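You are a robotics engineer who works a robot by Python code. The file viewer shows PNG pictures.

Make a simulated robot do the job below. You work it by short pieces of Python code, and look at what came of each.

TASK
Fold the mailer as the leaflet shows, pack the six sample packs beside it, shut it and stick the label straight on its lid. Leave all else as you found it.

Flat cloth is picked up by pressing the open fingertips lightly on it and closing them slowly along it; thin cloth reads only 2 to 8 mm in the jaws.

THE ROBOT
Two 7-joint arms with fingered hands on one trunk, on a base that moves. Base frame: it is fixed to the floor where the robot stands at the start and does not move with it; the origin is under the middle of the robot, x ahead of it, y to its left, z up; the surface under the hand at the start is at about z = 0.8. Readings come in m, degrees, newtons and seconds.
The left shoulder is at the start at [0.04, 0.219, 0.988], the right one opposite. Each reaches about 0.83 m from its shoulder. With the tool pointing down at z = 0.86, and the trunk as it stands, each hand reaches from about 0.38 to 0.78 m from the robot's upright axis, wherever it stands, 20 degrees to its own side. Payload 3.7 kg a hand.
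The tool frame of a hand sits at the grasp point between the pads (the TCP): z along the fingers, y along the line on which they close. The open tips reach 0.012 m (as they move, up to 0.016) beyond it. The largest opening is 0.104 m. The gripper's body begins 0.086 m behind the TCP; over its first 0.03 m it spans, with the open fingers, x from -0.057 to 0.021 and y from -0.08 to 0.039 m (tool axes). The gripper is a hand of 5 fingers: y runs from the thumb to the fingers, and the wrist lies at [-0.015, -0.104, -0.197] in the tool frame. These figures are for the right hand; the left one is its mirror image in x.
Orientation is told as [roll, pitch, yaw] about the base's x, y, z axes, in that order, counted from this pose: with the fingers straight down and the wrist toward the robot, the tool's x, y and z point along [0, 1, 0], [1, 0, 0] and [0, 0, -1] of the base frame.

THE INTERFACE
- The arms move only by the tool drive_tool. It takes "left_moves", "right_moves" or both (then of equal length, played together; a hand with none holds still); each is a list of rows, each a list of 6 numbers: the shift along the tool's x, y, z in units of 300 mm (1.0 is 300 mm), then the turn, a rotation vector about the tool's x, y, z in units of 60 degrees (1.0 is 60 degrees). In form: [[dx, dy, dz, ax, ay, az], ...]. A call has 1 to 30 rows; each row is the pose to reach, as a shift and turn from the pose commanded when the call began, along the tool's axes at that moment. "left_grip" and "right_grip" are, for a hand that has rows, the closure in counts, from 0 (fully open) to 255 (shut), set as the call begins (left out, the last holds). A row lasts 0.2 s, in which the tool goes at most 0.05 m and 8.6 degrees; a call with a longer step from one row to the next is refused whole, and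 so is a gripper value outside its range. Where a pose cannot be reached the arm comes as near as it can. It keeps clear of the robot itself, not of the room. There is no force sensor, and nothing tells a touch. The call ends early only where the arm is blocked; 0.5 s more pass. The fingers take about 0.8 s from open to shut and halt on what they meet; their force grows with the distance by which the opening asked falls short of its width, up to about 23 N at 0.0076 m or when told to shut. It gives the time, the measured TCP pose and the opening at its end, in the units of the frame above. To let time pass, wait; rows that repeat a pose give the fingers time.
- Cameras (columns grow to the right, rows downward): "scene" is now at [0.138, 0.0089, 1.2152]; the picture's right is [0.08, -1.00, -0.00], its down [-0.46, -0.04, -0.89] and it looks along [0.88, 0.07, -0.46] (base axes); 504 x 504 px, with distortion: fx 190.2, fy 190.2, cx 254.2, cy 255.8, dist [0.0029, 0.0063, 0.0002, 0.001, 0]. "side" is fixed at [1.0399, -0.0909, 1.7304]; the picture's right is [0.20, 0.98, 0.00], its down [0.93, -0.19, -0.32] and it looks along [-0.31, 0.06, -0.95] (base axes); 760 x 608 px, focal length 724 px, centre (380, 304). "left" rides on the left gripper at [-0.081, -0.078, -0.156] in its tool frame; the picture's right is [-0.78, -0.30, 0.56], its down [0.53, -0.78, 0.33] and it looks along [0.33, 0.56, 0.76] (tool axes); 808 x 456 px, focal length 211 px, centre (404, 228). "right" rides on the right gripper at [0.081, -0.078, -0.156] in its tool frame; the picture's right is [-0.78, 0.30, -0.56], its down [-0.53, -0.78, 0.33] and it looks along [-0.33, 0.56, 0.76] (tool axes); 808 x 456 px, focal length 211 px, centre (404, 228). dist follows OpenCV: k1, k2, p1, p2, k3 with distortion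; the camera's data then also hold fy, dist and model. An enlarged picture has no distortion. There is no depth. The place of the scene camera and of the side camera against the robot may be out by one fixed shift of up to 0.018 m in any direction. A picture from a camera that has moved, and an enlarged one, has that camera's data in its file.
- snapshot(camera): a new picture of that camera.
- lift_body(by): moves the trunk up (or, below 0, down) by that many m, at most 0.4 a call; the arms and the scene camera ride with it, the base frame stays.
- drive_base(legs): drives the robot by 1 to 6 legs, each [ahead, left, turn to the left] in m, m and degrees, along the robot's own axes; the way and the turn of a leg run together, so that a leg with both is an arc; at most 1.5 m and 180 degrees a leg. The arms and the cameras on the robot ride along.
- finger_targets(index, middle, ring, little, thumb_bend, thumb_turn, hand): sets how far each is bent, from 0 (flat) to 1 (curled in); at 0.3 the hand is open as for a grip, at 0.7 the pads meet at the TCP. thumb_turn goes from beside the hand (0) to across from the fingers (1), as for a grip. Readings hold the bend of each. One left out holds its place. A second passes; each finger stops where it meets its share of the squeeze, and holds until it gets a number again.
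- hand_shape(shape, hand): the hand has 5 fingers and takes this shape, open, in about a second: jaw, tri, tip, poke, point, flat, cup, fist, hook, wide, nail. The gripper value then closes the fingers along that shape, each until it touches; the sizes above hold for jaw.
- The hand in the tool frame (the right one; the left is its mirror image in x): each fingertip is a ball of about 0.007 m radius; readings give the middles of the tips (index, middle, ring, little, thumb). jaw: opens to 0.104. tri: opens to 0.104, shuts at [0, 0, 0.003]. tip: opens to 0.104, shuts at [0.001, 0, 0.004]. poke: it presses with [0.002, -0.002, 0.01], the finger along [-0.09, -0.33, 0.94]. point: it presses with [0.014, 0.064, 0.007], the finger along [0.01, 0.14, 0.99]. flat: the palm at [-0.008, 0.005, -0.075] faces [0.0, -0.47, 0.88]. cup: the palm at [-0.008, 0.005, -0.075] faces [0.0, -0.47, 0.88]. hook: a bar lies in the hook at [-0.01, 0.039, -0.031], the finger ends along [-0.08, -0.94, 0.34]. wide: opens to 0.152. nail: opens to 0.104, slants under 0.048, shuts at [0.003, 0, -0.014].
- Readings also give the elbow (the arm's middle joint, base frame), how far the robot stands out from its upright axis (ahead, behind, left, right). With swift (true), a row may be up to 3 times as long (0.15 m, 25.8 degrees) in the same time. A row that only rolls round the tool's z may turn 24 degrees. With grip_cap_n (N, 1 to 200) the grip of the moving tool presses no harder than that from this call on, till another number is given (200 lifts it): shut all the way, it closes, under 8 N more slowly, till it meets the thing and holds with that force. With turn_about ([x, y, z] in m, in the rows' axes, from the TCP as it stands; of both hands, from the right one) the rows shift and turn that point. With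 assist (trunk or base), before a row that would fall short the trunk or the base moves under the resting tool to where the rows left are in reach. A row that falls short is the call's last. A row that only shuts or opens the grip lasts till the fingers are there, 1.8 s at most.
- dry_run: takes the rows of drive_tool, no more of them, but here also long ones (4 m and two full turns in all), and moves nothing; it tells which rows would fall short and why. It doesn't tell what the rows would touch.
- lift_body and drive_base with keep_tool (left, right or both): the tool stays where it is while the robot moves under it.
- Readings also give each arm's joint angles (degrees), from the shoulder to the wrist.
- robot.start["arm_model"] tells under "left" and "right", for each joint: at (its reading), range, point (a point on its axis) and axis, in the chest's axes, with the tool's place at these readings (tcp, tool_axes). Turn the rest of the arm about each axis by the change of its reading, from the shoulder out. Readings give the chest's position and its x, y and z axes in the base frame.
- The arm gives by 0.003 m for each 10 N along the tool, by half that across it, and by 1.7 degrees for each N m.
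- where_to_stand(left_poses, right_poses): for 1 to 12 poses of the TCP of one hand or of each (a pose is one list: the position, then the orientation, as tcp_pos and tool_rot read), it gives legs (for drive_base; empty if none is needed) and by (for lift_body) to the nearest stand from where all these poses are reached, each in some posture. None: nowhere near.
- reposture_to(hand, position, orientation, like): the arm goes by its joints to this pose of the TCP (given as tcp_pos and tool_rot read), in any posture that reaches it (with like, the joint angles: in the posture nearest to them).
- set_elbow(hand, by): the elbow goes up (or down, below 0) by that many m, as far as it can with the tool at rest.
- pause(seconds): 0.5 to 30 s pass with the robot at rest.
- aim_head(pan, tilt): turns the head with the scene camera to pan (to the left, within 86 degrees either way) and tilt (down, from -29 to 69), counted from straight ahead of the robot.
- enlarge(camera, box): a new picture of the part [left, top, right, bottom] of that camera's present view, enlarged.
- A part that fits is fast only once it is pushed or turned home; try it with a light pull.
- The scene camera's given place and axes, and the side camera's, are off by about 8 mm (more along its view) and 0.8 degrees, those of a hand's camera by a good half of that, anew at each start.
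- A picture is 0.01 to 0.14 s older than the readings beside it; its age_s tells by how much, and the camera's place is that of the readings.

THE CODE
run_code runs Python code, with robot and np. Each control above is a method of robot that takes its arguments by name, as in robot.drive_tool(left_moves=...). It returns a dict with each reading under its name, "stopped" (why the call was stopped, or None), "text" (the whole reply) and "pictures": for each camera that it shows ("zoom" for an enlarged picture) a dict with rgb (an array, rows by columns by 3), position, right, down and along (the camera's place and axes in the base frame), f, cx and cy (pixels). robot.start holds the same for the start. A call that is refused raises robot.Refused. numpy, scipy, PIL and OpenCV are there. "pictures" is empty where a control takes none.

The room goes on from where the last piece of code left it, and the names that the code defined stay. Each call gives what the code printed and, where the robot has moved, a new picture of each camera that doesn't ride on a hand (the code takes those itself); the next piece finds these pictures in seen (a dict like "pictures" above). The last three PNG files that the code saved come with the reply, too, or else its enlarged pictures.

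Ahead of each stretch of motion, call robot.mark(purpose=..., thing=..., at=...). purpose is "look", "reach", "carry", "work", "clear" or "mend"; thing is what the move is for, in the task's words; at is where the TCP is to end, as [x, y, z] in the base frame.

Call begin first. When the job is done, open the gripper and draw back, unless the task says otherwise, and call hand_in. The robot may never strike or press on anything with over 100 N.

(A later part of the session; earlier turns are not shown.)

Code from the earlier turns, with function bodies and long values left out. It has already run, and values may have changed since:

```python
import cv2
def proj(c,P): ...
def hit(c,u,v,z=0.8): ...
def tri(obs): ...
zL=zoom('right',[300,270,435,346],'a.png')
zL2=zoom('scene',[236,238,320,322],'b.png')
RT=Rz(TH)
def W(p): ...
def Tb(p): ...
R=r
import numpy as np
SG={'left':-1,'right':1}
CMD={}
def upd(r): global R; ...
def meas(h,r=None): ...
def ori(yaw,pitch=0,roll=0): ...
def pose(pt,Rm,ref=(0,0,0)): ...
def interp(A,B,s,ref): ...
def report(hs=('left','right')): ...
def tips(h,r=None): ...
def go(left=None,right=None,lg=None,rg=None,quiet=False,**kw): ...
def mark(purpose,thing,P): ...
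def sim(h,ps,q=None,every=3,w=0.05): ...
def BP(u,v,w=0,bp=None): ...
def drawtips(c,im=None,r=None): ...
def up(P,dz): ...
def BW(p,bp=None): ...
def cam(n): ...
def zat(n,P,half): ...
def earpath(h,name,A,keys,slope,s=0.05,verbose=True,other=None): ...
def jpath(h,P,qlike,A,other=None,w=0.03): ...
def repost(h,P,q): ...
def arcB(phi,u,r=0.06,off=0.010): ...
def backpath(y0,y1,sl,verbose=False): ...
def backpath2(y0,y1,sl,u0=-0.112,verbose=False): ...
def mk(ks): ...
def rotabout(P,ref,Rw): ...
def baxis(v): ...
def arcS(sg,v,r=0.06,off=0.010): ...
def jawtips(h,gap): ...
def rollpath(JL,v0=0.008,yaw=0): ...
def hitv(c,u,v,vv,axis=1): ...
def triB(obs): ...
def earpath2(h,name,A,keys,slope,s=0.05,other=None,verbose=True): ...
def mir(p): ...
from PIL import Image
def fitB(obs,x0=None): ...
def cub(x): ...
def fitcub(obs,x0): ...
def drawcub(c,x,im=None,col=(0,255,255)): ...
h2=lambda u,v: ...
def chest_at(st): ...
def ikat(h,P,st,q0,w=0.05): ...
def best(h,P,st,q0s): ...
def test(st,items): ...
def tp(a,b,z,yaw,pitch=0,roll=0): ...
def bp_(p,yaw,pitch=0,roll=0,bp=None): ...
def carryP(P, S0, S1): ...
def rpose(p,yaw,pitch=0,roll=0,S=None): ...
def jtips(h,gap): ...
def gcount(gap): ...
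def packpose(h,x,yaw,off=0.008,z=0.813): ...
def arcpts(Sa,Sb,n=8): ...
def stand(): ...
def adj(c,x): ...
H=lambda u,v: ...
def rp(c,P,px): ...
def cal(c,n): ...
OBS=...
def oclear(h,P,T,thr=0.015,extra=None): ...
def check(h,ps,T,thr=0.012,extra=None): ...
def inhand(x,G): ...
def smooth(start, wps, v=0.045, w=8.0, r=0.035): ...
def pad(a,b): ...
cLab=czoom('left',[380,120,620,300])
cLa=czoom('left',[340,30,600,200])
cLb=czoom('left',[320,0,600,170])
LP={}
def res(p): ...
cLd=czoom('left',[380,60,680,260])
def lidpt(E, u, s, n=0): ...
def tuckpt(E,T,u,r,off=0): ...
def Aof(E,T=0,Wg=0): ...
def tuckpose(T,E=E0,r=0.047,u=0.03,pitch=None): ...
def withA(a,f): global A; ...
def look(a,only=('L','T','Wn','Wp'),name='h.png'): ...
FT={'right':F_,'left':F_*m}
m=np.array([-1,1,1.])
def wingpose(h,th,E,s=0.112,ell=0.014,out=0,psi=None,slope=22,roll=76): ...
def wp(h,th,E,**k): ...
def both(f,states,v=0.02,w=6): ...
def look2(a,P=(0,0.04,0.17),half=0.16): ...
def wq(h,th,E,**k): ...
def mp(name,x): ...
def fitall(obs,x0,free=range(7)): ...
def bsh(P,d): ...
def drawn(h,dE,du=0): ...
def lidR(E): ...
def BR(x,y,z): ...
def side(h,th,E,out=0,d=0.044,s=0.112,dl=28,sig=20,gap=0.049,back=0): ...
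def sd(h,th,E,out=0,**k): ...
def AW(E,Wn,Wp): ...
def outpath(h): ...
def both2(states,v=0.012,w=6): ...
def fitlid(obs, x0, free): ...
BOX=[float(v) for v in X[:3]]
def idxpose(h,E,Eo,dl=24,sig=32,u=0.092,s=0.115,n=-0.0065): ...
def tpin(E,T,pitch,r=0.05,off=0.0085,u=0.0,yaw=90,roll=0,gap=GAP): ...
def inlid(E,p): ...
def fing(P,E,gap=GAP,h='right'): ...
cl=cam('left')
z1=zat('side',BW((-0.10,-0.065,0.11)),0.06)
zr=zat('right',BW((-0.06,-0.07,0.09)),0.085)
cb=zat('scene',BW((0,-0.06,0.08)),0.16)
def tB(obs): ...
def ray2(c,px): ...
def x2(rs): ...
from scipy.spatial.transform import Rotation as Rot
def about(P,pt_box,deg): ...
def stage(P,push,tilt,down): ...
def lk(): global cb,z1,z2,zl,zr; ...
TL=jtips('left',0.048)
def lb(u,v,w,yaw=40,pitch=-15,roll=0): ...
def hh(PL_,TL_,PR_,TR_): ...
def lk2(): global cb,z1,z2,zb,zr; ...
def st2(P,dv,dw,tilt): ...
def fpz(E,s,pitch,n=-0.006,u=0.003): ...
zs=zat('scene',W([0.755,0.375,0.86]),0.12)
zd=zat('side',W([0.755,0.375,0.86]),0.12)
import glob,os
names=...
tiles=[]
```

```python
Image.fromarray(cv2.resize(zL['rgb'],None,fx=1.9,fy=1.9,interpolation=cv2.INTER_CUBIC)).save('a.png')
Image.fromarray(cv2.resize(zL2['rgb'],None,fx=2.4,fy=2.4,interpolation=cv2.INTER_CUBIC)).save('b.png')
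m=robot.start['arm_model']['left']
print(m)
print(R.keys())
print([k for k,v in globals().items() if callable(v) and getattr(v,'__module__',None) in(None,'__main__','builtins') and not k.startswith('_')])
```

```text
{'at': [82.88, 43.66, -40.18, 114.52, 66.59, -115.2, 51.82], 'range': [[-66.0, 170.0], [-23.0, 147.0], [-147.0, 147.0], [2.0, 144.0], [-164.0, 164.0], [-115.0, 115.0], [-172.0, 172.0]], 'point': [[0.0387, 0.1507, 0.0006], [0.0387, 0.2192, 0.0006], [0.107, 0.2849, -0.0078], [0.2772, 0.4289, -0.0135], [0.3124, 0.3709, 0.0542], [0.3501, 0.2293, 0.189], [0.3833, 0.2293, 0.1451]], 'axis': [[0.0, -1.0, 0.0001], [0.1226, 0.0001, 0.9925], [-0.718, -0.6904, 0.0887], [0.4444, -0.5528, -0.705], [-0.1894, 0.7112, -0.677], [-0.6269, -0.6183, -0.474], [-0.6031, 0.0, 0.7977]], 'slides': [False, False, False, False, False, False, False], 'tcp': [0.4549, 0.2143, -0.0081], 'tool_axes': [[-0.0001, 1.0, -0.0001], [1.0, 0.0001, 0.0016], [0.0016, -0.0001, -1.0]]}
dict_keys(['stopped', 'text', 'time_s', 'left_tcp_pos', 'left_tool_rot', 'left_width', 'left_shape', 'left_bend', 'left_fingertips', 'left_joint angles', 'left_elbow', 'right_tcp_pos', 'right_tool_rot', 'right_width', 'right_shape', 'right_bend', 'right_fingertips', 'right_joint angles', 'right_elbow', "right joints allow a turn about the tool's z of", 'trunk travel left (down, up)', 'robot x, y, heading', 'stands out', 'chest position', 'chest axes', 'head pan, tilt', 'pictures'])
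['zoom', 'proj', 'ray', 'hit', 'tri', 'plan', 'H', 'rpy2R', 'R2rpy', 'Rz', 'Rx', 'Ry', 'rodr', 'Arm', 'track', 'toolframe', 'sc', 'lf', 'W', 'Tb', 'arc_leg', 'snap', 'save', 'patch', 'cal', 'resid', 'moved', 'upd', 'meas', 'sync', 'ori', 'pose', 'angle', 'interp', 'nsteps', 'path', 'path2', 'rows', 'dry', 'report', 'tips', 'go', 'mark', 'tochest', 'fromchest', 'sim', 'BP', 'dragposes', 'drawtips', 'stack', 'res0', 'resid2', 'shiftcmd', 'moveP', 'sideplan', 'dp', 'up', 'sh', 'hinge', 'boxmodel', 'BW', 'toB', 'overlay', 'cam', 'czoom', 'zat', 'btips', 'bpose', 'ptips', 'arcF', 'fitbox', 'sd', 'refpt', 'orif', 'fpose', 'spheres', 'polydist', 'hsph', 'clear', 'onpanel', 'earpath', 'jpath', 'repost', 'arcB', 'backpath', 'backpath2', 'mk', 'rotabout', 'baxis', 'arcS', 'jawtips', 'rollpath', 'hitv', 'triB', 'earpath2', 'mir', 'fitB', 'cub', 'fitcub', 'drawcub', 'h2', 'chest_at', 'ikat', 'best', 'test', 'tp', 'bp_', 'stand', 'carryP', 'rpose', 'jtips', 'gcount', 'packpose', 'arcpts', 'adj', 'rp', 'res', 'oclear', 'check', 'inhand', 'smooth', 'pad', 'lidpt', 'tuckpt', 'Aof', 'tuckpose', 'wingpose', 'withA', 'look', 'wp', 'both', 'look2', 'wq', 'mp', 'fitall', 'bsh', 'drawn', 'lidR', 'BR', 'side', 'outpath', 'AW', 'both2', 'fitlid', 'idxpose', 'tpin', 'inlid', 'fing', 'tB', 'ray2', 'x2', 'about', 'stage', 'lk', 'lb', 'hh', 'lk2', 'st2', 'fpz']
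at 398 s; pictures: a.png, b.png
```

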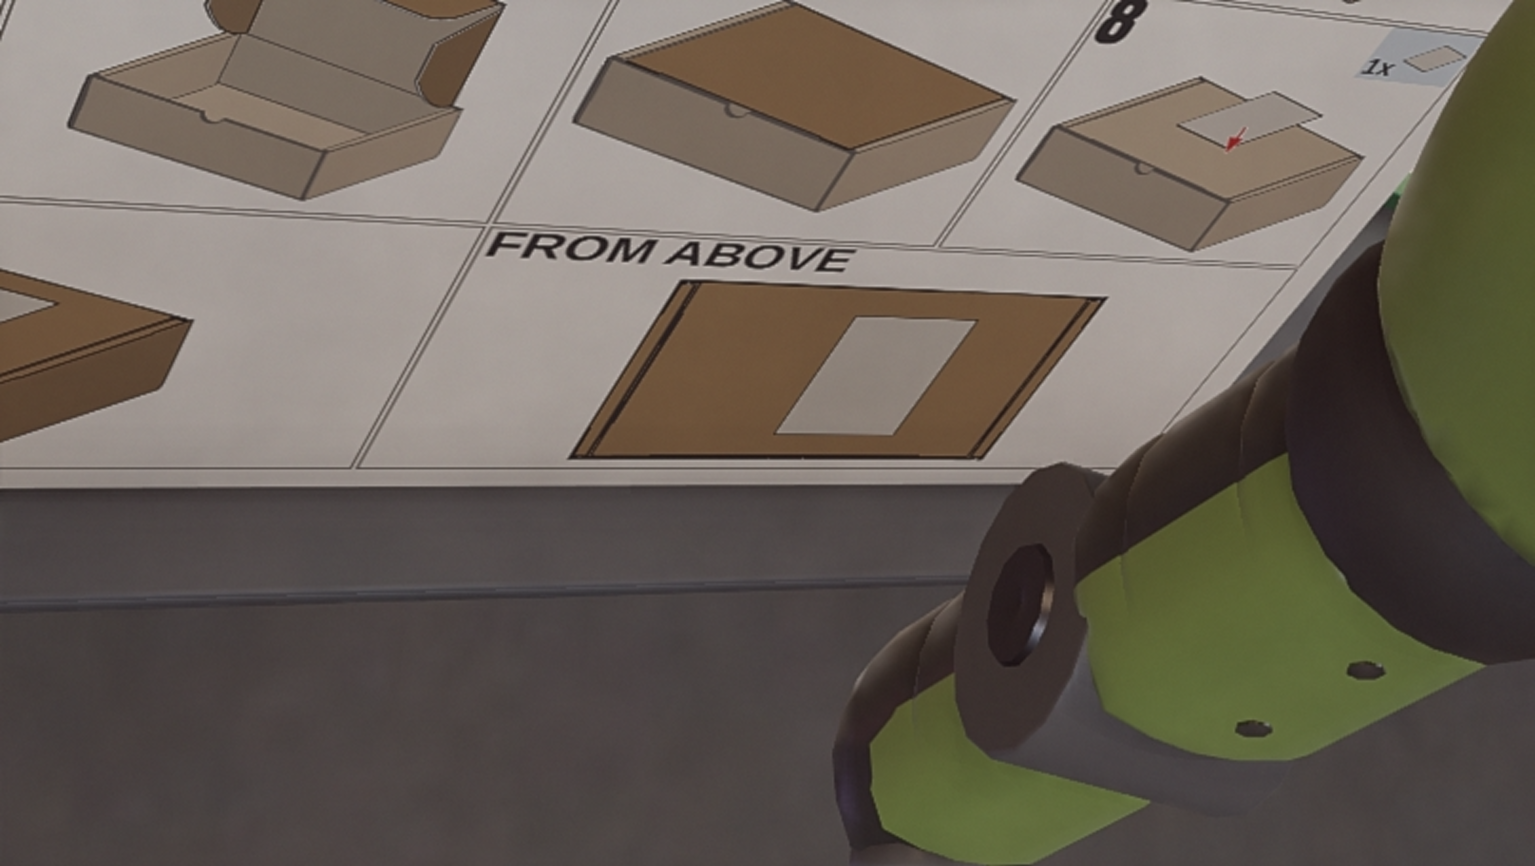

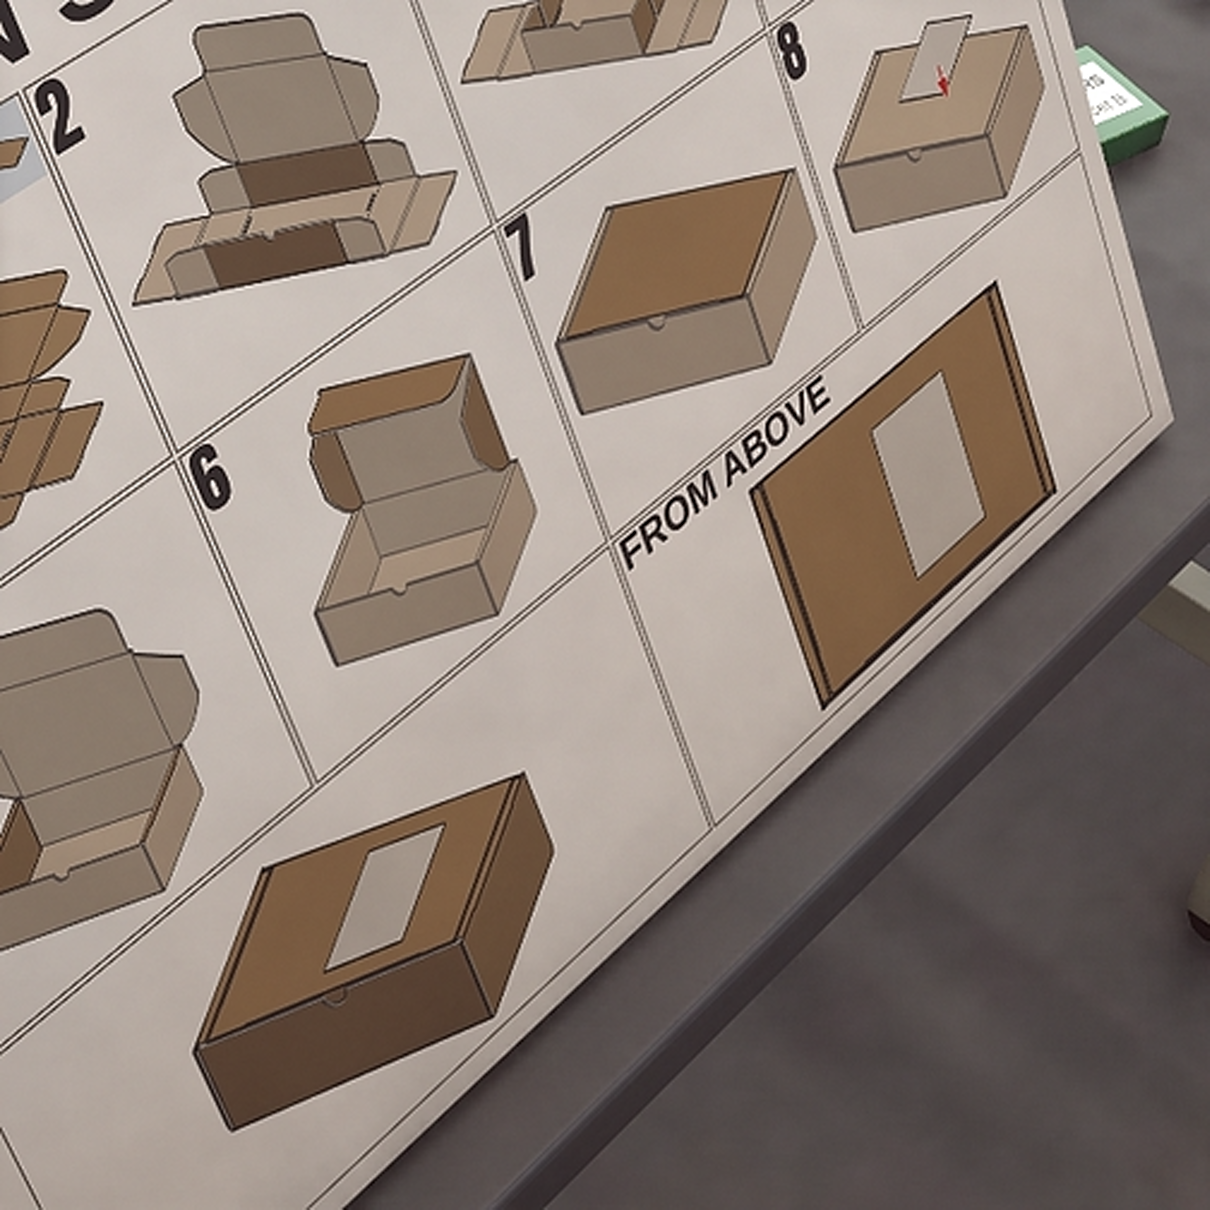

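```python
print(R['chest position'],R['trunk travel left (down, up)'],R['stands out'],R['robot x, y, heading'],stand())
l1_,l2_,l3_,l4_=[LP[k] for k in('l1','l2','l3','l4')]
LO=(l1_+l2_)/2;pp=(l1_+l2_-l3_-l4_);pp[2]=0;pp/=np.linalg.norm(pp);qq=np.cross([0,0,1],pp);PA=np.degrees(np.arctan2(pp[1],pp[0]));print(LO,pp,qq,PA)
PC=np.array([0,0,0.0035])
def pinR(yaw,beta,psi=0): return ori(yaw,90-beta,0)@Rot.from_rotvec(np.array([0,-np.radians(psi),0])).as_matrix()
def lpose(p,z,beta,psi=0,q=0): return pose(LO+pp*p+qq*q+[0,0,z],pinR(PA,beta,psi),PC)
P=lpose(-0.016,0,30,15);print([(RT.T@P[1][:,i]).round(2) for i in range(3)],Tb(P[0]+P[1]@np.array([0.015,-0.104,-0.197])))
for beta in(20,28,35):
  for psi in(0,15):
    G=lpose(-0.016,0,beta,psi);pre=lpose(0.025,0.005,beta,psi)
    mid=interp(CMD['left'],pre,0.6,(0,0,0));mid=(mid[0]+[0,0,0.08],mid[1])
    ps=smooth(CMD['left'],[up(CMD['left'],0.06),mid,pre,G]);print('beta',beta,'psi',psi,len(ps));sim('left',ps,every=100)
```

```text
[1.2924, -0.0904, 1.1646] [-0.402, 0.069] [0.702, 0.341, 0.433, 0.359] [1.2961, -0.0895, 176.8] [   0.5737    0.9026 -115.    ]
[0.7739 0.3186 0.8772] [ 0.3289 -0.9443  0.    ] [ 0.9443  0.3289 -0.    ] -70.79538495345128
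[array([ 0.84,  0.53, -0.13]), array([ 0.16, -0.47, -0.87]), array([-0.52,  0.7 , -0.48])] [0.8682 0.2494 1.0621]
beta 20 psi 0 17
0 [ 74.  31. -78.  74.  82. -38.  -8.] elbow [0.77 0.46 1.09] wrist [0.51 0.33 1.08] 
15 [  78.   34.  -84.    4.   98. -110.   13.] elbow [0.79 0.46 1.11] wrist [0.83 0.17 1.06] FAIL 0.010 0.5
16 [  76.   34.  -81.    4.   96. -112.   14.] elbow [0.79 0.46 1.1 ] wrist [0.83 0.18 1.04] FAIL 0.012 1.5
beta 20 psi 15 18
0 [ 74.  31. -78.  74.  82. -38.  -8.] elbow [0.77 0.46 1.09] wrist [0.51 0.33 1.08] 
17 [ 68.  59. -76.  46. 112. -99.  43.] elbow [0.92 0.51 1.1 ] wrist [0.88 0.22 1.04] 
beta 28 psi 0 16
0 [ 74.  31. -78.  74.  82. -38.  -8.] elbow [0.77 0.46 1.09] wrist [0.51 0.33 1.09] 
15 [ 75.  57. -84.  52. 103. -99.  39.] elbow [0.91 0.49 1.12] wrist [0.82 0.22 1.06] 
beta 28 psi 15 17
0 [ 74.  31. -78.  74.  82. -38.  -8.] elbow [0.77 0.46 1.09] wrist [0.51 0.33 1.08] 
16 [ 68.  65. -77.  59. 110. -91.  48.] elbow [0.95 0.52 1.11] wrist [0.87 0.24 1.06] 
beta 35 psi 0 16
0 [ 74.  31. -78.  74.  82. -38.  -8.] elbow [0.77 0.46 1.09] wrist [0.51 0.33 1.08] 
15 [ 76.  62. -84.  63. 100. -94.  45.] elbow [0.93 0.51 1.12] wrist [0.82 0.24 1.08] 
beta 35 psi 15 16
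0 [ 74.  31. -78.  75.  82. -38.  -7.] elbow [0.77 0.46 1.09] wrist [0.51 0.33 1.09] 
15 [ 68.  69. -77.  69. 106. -85.  52.] elbow [0.97 0.54 1.12] wrist [0.86 0.27 1.07]
at 398 s; pictures: none, as the robot has not moved
```

```python
BETA,PSI=30,8
G=lpose(-0.016,0,BETA,PSI);pre=lpose(0.028,0.012,BETA+4,PSI)
L0=CMD['left']
w1=bsh(L0,(0,0.010,0.055))
Rm=lambda s: interp(L0,pre,s,(0,0,0))[1]
w2=pose([0.55,0.285,0.965],Rm(0.42),PC);w3=pose([0.745,0.25,0.945],Rm(0.85),PC)
pl=smooth(L0,[w1,w2,w3,(*pre,0.035)],r=0.05)
A0=Aof(0,90,90);A0['B']=90;A0['L']=90
withA(A0,lambda:check('left',pl,TL,0.03))
withA(A0,lambda:check('left',[G],jtips('left',0.035),0.03))
sim('left',pl+[G],every=2)
VA=BOX[2]+90
def plpose(gam,dz=0,du=0,dv=0,Lf=0.099):
    g=np.radians(gam);return pose(BP(0.02+du,-0.0575+Lf*np.cos(g)+dv,0.079+Lf*np.sin(g)+dz),pinR(VA,gam,PSI),PC)
qL=np.array([72,60,-81,55,106,-95,43.])
for st in[(0.47,0.9025,-115,1.165),(0.42,0.9025,-115,1.165),(0.47,0.9025,-125,1.165),(0.42,0.9025,-122,1.165),(0.37,0.9025,-115,1.165)]:
    print(st)
    for gam in(30,20):
        q,ep,er=ikat('left',plpose(gam),st,qL);print('   ',gam,q.round(0),round(ep,4),round(er,1))
withA(A0,lambda:check('left',[plpose(30),plpose(20),plpose(20,dv=0.04,dz=0.01)],jtips('left',0.0),0.03))
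print(FT)
```

```text
left 0 [-0.044  0.12   0.115] B:thT 24 | L:thT 24
   left 0 [-0.41  -0.072  0.076] disp:thT 16 | label:litT 11 | dside0:thT 16
0 [ 74.  30. -77.  72.  83. -38. -10.] elbow [0.77 0.46 1.09] wrist [0.51 0.32 1.08] 
2 [ 77.  38. -77.  78.  83. -48.   6.] elbow [0.81 0.46 1.11] wrist [0.55 0.32 1.12] 
4 [ 79.  44. -76.  81.  85. -57.  16.] elbow [0.84 0.47 1.12] wrist [0.6  0.31 1.15] 
6 [ 81.  50. -75.  80.  89. -67.  23.] elbow [0.87 0.48 1.13] wrist [0.64 0.29 1.16] 
8 [ 81.  53. -75.  74.  93. -75.  27.] elbow [0.89 0.48 1.14] wrist [0.69 0.26 1.17] 
10 [ 82.  54. -76.  64.  96. -83.  29.] elbow [0.89 0.48 1.14] wrist [0.74 0.23 1.16] 
12 [ 83.  53. -78.  50.  98. -92.  29.] elbow [0.89 0.48 1.14] wrist [0.8  0.2  1.15] 
14 [ 79.  55. -80.  45. 100. -95.  34.] elbow [0.9  0.49 1.13] wrist [0.84 0.2  1.11] 
16 [ 72.  62. -80.  59. 105. -94.  46.] elbow [0.93 0.51 1.12] wrist [0.85 0.24 1.07] 
(0.47, 0.9025, -115, 1.165)
    30 [  84.    9.  -85.   37.  100. -104.   38.] 0.0 0.0
    20 [  83.   -5.  -83.    4.   95. -112.   21.] 0.0185 1.2
(0.42, 0.9025, -115, 1.165)
    30 [  83.   21.  -84.   52.  101. -104.   42.] 0.0 0.0
    20 [  81.    6.  -87.   20.  101. -112.   25.] 0.0001 0.0
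(0.47, 0.9025, -125, 1.165)
    30 [  82.   30.  -83.   58.  103. -102.   48.] 0.0 0.0
    20 [  80.   19.  -85.   34.  105. -109.   37.] 0.0 0.0
(0.42, 0.9025, -122, 1.165)
    30 [  82.   34.  -83.   64.  103. -102.   47.] 0.0 0.0
    20 [  80.   25.  -85.   44.  105. -109.   38.] 0.0 0.0
(0.37, 0.9025, -115, 1.165)
    30 [  82.   30.  -84.   62.  102. -104.   42.] 0.0 0.0
    20 [  80.   20.  -86.   41.  103. -111.   32.] 0.0 0.0
   left 0 [0.02  0.031 0.13 ] B:mid 21 | L:mid 18
   left 1 [0.02  0.039 0.114] B:midP 2 | L:mid -4
   left 2 [0.02  0.079 0.124] sheet:wrist 4 | B:mid 19 | L:mid 19
{'right': array([[ 0.0115,  0.0943, -0.0238],
       [-0.0109,  0.1043, -0.0175],
       [-0.0328,  0.096 , -0.0226],
       [-0.0542,  0.0741, -0.0343],
       [ 0.044 ,  0.0548, -0.0464]]), 'left': array([[-0.0115,  0.0943, -0.0238],
       [ 0.0109,  0.1043, -0.0175],
       [ 0.0328,  0.096 , -0.0226],
       [ 0.0542,  0.0741, -0.0343],
       [-0.044 ,  0.0548, -0.0464]])}
at 398 s; pictures: none, as the robot has not moved
```

```python
R0=CMD['right']
pr=smooth(R0,[(*bsh(R0,(0,-0.003,0.02)),0.015),(*bsh(R0,(0.05,-0.02,0.075)),0.03)],r=0.02)
pl2,pr2=pad(pl,pr)
mark('reach','label',pre)
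go(left=pl2,right=pr2)
z1=zat('side',BW((-0.08,-0.03,0.08)),0.09);Image.fromarray(z1['rgb']).save('s.png')
cb=zat('scene',BW((0,-0.02,0.08)),0.16);Image.fromarray(cb['rgb']).resize((1008,1008),Image.LANCZOS).save('c.png')
zr=zat('right',BW((-0.03,-0.05,0.08)),0.14);cl=cam('left')
Image.fromarray(np.vstack([zr['rgb'],drawtips(cl)])).save('h.png')
```

```text
Traceback (most recent call last):
  File "code190", line 6, in <module>
    go(left=pl2,right=pr2)
    ~~^^^^^^^^^^^^^^^^^^^^
ValueError: setting an array element with a sequence. The requested array has an inhomogeneous shape after 2 dimensions. The detected shape was (2, 3) + inhomogeneous part.
at 403 s; pictures: scene, side
```

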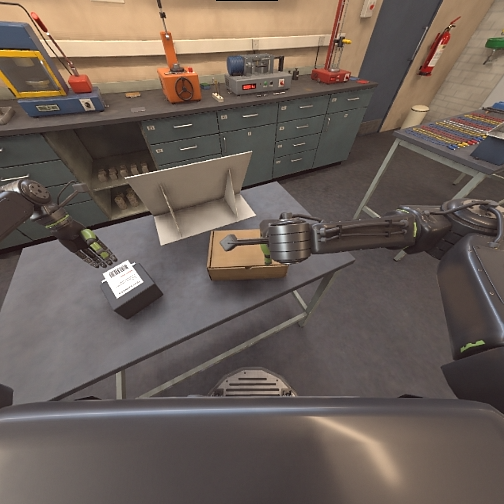

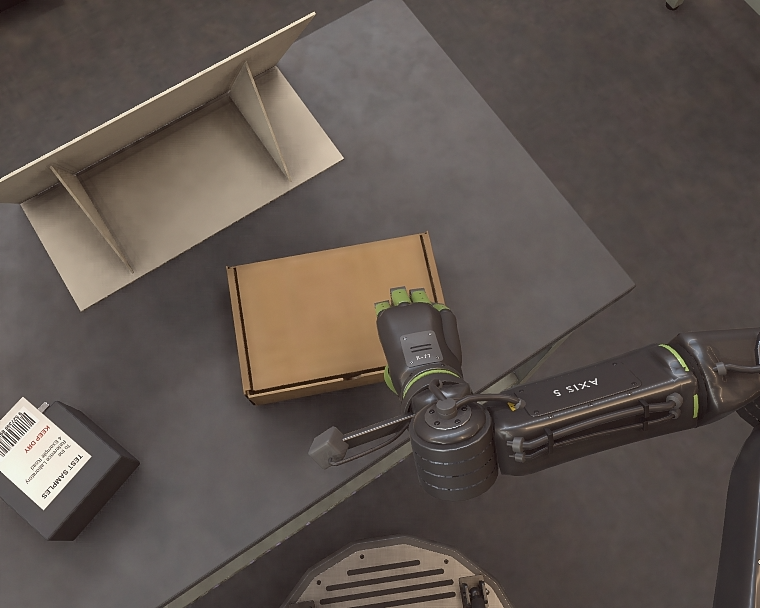

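```python
import types,builtins
def gl(f):
    s=set(f.__code__.co_names)
    for c in f.__code__.co_consts:
        if isinstance(c,types.CodeType): s|=set(c.co_names)
    return s
used={}
for k,v in list(globals().items()):
    if isinstance(v,types.FunctionType) and v.__globals__ is globals():
        for n in gl(v):
            if n in globals() and not isinstance(globals()[n],(types.FunctionType,types.ModuleType,type)): used.setdefault(n,[]).append(k)
for n,v in used.items(): print(n,type(globals()[n]).__name__,v[:8])
print([k for k in('rpy2R','R2rpy','ori','report','meas') if 'R0' in gl(globals()[k])])
```

```text
robot Robot ['zoom', 'snap', 'dry', 'go', 'mark', 'sideplan', 'cam', 'repost']
c_ ndarray ['proj', 'plan', 'patch', 'resid', 'res0']
T int ['plan', 'R2rpy', 'Tb', 'angle', 'interp', 'rows', 'report', 'tochest']
R0 tuple ['rpy2R', 'R2rpy', 'ori', 'report', 'orif']
L0 tuple ['Rm']
pre tuple ['Rm']
ARM dict ['track', 'sim', 'jpath', 'ikat', 'test']
S ndarray ['sc', 'lf', 'resid', 'res0']
k str ['lf']
TA ndarray ['W', 'Tb']
RT ndarray ['W', 'Tb', 'ori', 'report', 'shiftcmd', 'sh', 'orif', 'baxis']
SX ndarray ['cal']
S3ids set ['resid', 'res0']
OB dict ['resid', 'res0']
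piv ndarray ['resid', 'res0', 'resid2']
FW ndarray ['resid', 'res0']
vid dict ['resid', 'res0']
nv int ['resid', 'res0']
names list ['resid', 'res0', 'resid2']
views list ['resid', 'res0']
R dict ['upd', 'meas', 'report', 'tips', 'tochest', 'fromchest', 'sim', 'jpath']
CMD dict ['sync', 'path2', 'dry', 'report', 'go', 'shiftcmd', 'refpt', 'repost']
r_ float64 ['rows', 'BP', 'resid2', 'toB', 'overlay', 'arcpts', 'oclear', 'inhand']
ZB float ['BP', 'sideplan', 'toB']
BOX list ['BP', 'toB', 'bpose', 'fitbox', 'orif', 'baxis', 'fitB', 'wingpose']
F dict ['dragposes', 'dp', 'earpath']
SG dict ['drawtips', 'spheres', 'jawtips', 'jtips', 'packpose', 'wingpose', 'drawn', 'side']
TOB list ['resid2']
Tt ndarray ['sideplan']
items list ['overlay', 'fitbox', 'clear', 'oclear']
x ndarray ['fitbox', 'fitB', 'fitcub', 'res', 'fitall', 'fitlid']
FLEN list ['spheres']
MCP ndarray ['spheres']
roll list ['polydist']
FT dict ['earpath', 'backpath', 'backpath2', 'earpath2']
A dict ['backpath', 'backpath2', 'oclear', 'Aof', 'withA']
fl ndarray ['backpath', 'backpath2', 'mk']
JT dict ['backpath2']
QLs list ['test']
c3 dict ['res']
CAL dict ['_cal0']
OBS dict ['oclear']
HL ndarray ['lidpt', 'fitlid']
LL float ['tuckpt']
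DV float ['wingpose', 'side', 'idxpose', 'tpin', 'fing', 'lb']
FT2 dict ['wingpose', 'both']
fd ndarray ['wingpose']
HH ndarray ['drawn']
TIP0 dict ['drawn']
P0 tuple ['drawn']
E1 float64 ['outpath']
Uw ndarray ['about']
HG tuple ['stage']
th ndarray ['stage', 'st2']
zl dict ['lk']
z2 dict ['lk', 'lk2']
z1 dict ['lk', 'lk2']
zr dict ['lk', 'lk2']
cb dict ['lk', 'lk2']
thl ndarray ['lb']
zb dict ['lk2']
fi ndarray ['fpz']
pp ndarray ['lpose']
PA float64 ['lpose']
LO ndarray ['lpose']
qq ndarray ['lpose']
PC ndarray ['lpose', 'plpose']
PSI int ['plpose']
VA float ['plpose']
['rpy2R', 'R2rpy', 'ori', 'report']
at 403 s; pictures: none, as the robot has not moved
```

```python
R0=np.array([[0,1,0],[1,0,0],[0,0,-1.]])
chk=lpose(0.028,0.012,BETA+4,PSI);print(np.abs(chk[0]-pre[0]).max(),np.abs(chk[1]-pre[1]).max())
print(np.abs(CMD['left'][0]-pre[0]).max(),np.abs(CMD['right'][0]-pr[-1][0]).max(),R['time_s'],R['stopped'])
report()
z1=zat('side',BW((-0.05,-0.01,0.08)),0.11);Image.fromarray(cv2.resize(z1['rgb'],None,fx=1.5,fy=1.5,interpolation=cv2.INTER_CUBIC)).save('s.png')
zs=zat('scene',W(LO),0.09);Image.fromarray(drawtips(zs)).resize((1008,1008),Image.LANCZOS).save('c.png')
zr=zat('right',BW((-0.03,-0.05,0.08)),0.14);cl=cam('left')
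Image.fromarray(np.vstack([zr['rgb'],drawtips(cl)])).save('h.png')
```

```text
0.0 0.0
0.0 0.0 402.7 None
left tcp(tab) [0.7839 0.2904 0.8913] ypr [-71.  56.  -8.] w 0.0474 err(mm) [-0.6  0.8  0.2] rot [ 0.   0.  -0.2]
   q [77.5, 57.4, -83.3, 46.6, 103.4, -94.6, 38.8] bend [0.51, 0.51, 0.51, 0.52, 0.51, 1.0]
right tcp(tab) [0.3502 0.5235 0.9601] ypr [-112.3   -8.1    0. ] w 0.0629 err(mm) [-0.9  1.4 -0.8] rot [-0.1  0.   0.3]
   q [85.6, 28.9, -90.5, 126.9, 40.2, -93.8, 93.5] bend [0.47, 0.46, 0.46, 0.46, 0.45, 0.99]
at 403 s; pictures: s.png, c.png, h.png
```

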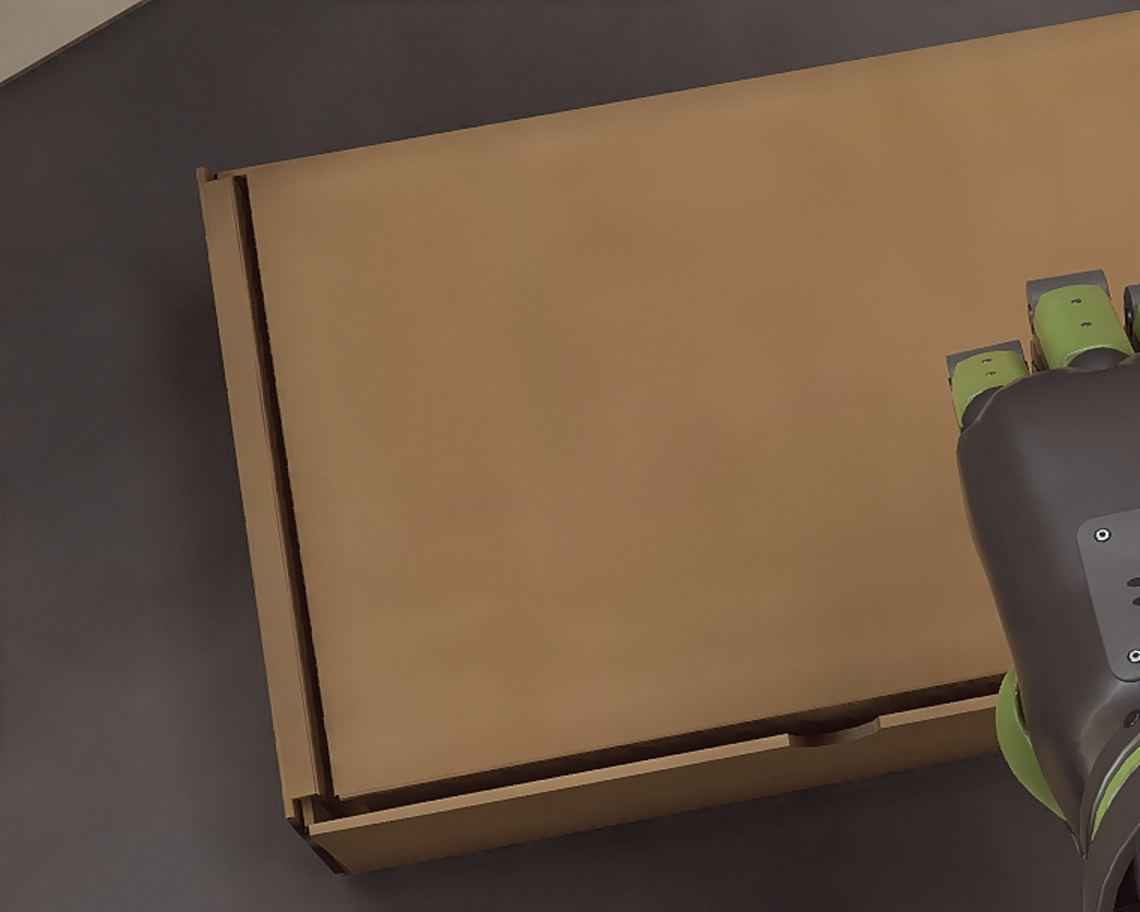

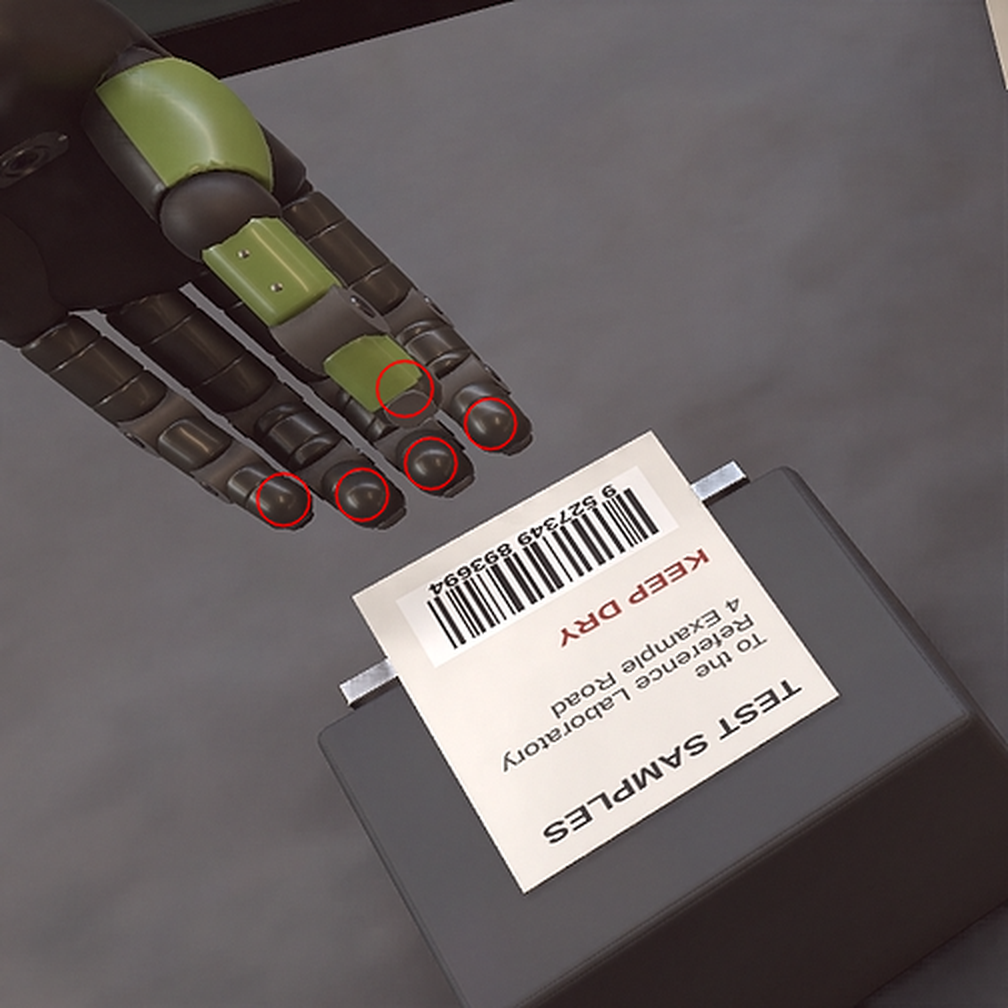

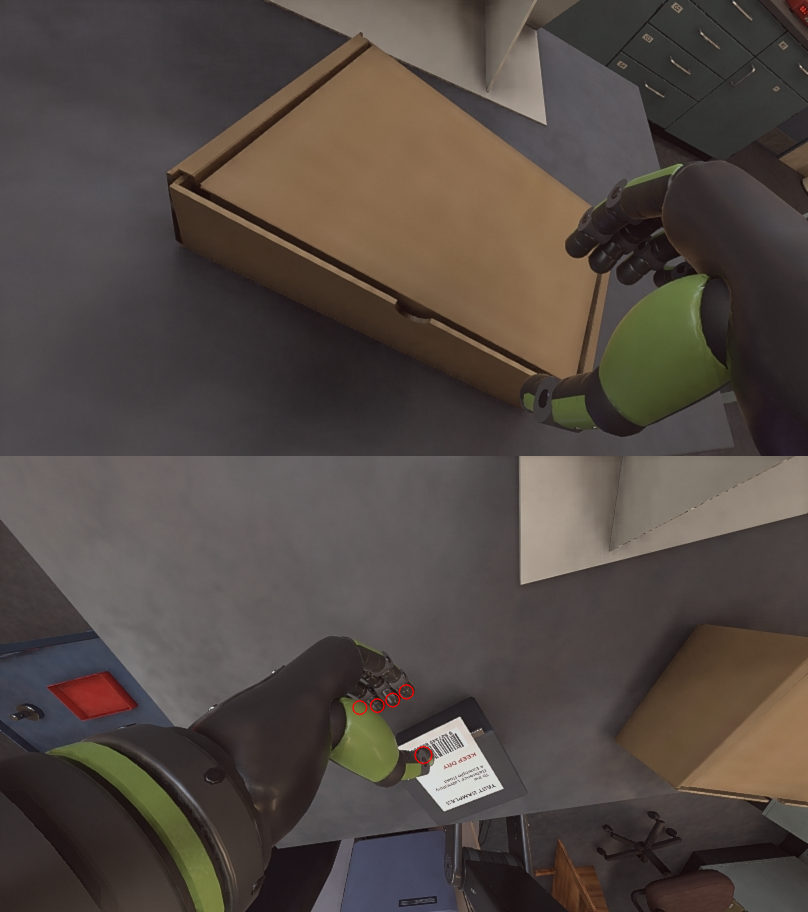

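```python
zl=zat('left',W(LO-0.045*pp),0.075);Image.fromarray(cv2.resize(drawtips(zl),None,fx=2,fy=2,interpolation=cv2.INTER_CUBIC)).save('h.png')
for k in LP: print(k,(proj(zs,W(LP[k]))[0]*2).round(0),(proj(zl,W(LP[k]))[0]*2).round(0))
def toL(t): d=np.array(t)-LO;return np.array([d@pp,d@qq,d[2]])
for px in[(652,431),(353,595),(525,892),(839,698),(736,461),(747,474),(340,684),(350,701)]: print(px,toL(Tb(hit(zs,px[0]/2,px[1]/2,0.877))).round(4))
```

```text
l1 [350. 589.] [470. 371.]
l2 [648. 424.] [900. 166.]
l3 [839. 690.] [1189.  633.]
l4 [525. 890.] [806. 778.]
(652, 431) [-0.0029 -0.0376 -0.0002]
(353, 595) [-0.0025  0.038  -0.0002]
(525, 892) [-0.1164  0.0382 -0.0002]
(839, 698) [-0.1171 -0.037  -0.0002]
(736, 461) [-0.0283 -0.0495 -0.0002]
(747, 474) [-0.0345 -0.0498 -0.0002]
(340, 684) [-0.0277  0.0495 -0.0002]
(350, 701) [-0.0345  0.0494 -0.0002]
at 403 s; pictures: h.png
```

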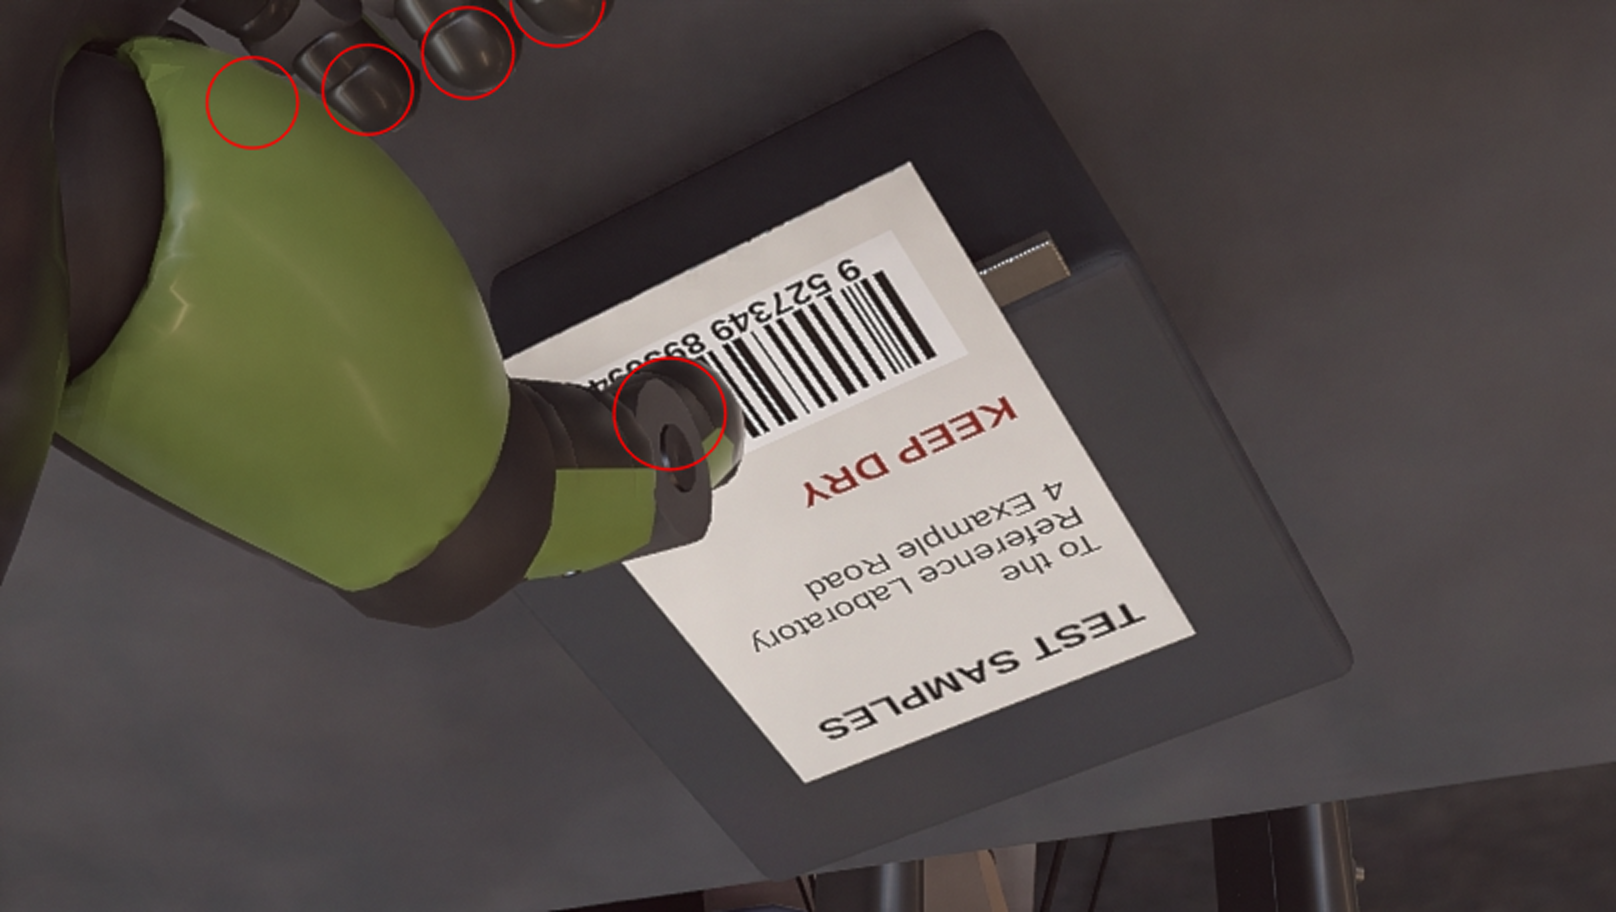

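```python
for o in[[(zs,326,215.5),(zl,455,81)],[(zs,419.5,349),(zl,598,316.5)],[(zs,262.5,446),(zl,403,391.5)]]:
    x,e=tri(o);print(toL(Tb(x)).round(4),e)
mark('reach','label',lpose(-0.018,0,BETA,PSI))
r=robot.hand_shape(shape='tri',hand='left');upd(r);report()
def ttips(h):
    P=meas(h) if 'meas' in globals() else None
    return (np.array([W(t) for t in tips(h)])-P[0])@P[1]
print(ttips('left').round(4));print(np.array([toL(t) for t in tips('left')]).round(4))
```

```text
[-0.0016 -0.0384 -0.0014] [0.0008, 0.0008]
[-0.1173 -0.038  -0.    ] [0.001, 0.001]
[-0.1168  0.0383  0.0004] [0.0002, 0.0002]
left tcp(tab) [0.7842 0.2904 0.8912] ypr [-71.  56.  -8.] w 0.1006 err(mm) [-0.2  0.8  0.1] rot [ 0.   0.  -0.2]
   q [77.5, 57.4, -83.3, 46.6, 103.4, -94.6, 38.8] bend [0.32, 0.31, 0.93, 0.93, 0.33, 0.97]
right tcp(tab) [0.3502 0.5236 0.9601] ypr [-112.3   -8.1    0. ] w 0.0629 err(mm) [-0.8  1.5 -0.8] rot [-0.1  0.   0.3]
   q [85.5, 28.9, -90.5, 126.9, 40.2, -93.8, 93.5] bend [0.47, 0.46, 0.46, 0.46, 0.45, 0.99]
[[-0.0077  0.0582  0.0028]
 [ 0.0094  0.0575  0.0036]
 [ 0.0247 -0.0074 -0.0521]
 [ 0.0356 -0.0079 -0.058 ]
 [-0.0006 -0.0587  0.0021]]
[[ 0.0611 -0.0076 -0.0352]
 [ 0.0582  0.0092 -0.0364]
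 [ 0.0659  0.0321  0.0471]
 [ 0.0693  0.0437  0.0499]
 [-0.0045 -0.0002  0.0616]]
at 404 s; pictures: scene, side
```

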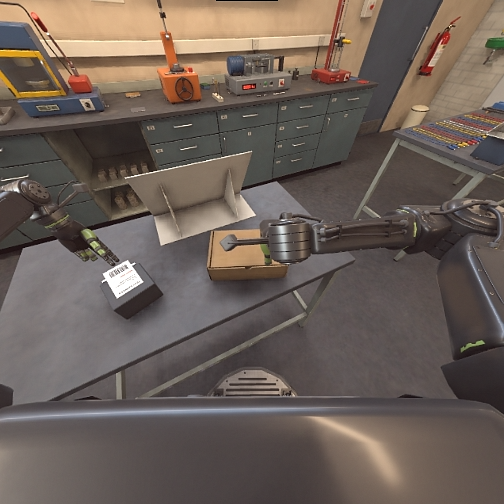

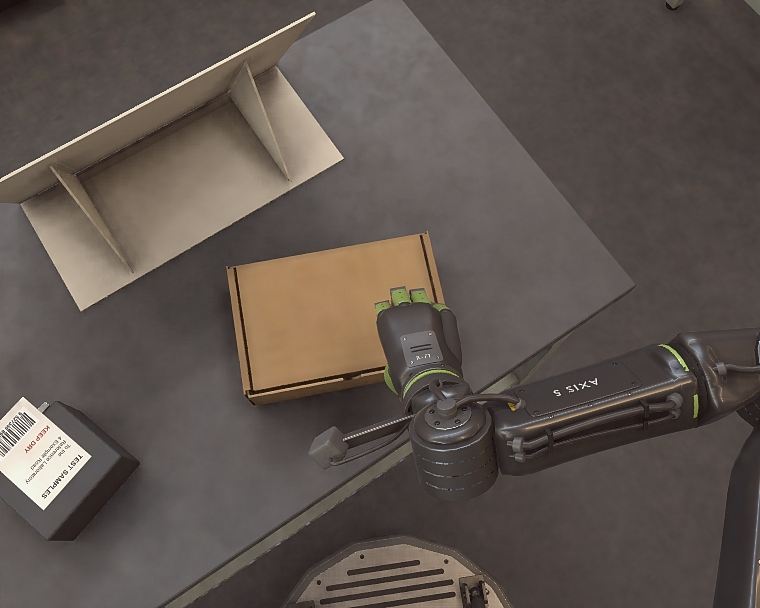

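```python
G=lpose(-0.018,0.0,BETA,PSI)
pl=[lpose(0.012,0.003,BETA+2,PSI),lpose(-0.005,0.0,BETA+0.5,PSI),G]
go(left=pl,lg=gcount(0.028))
def lookL():
    global zs,zl,zd
    zs=zat('scene',W(LO-0.03*pp+[0,0,0.01]),0.085);Image.fromarray(zs['rgb']).resize((1008,1008),Image.LANCZOS).save('c.png')
    zl=zat('left',W(LO-0.04*pp),0.08);Image.fromarray(cv2.resize(zl['rgb'],None,fx=1.5,fy=1.5,interpolation=cv2.INTER_CUBIC)).save('h.png')
    print(np.array([toL(t) for t in tips('left')])[[0,1,4]].round(4))
lookL()
```

```text
left tcp(tab) [0.7677 0.3343 0.8792] ypr [-71.   59.7  -8.3] w 0.0387 err(mm) [-1.7  1.4  0.3] rot [-0.3  0.   0.1]
   q [73.0, 63.6, -82.2, 61.1, 106.7, -92.3, 46.5] bend [0.57, 0.57, 0.95, 0.96, 0.5, 1.0]
[[-0.0074 -0.0092 -0.0196]
 [-0.0094  0.0077 -0.0216]
 [-0.0322 -0.0018  0.0248]]
at 405 s; pictures: scene, side, c.png, h.png
```

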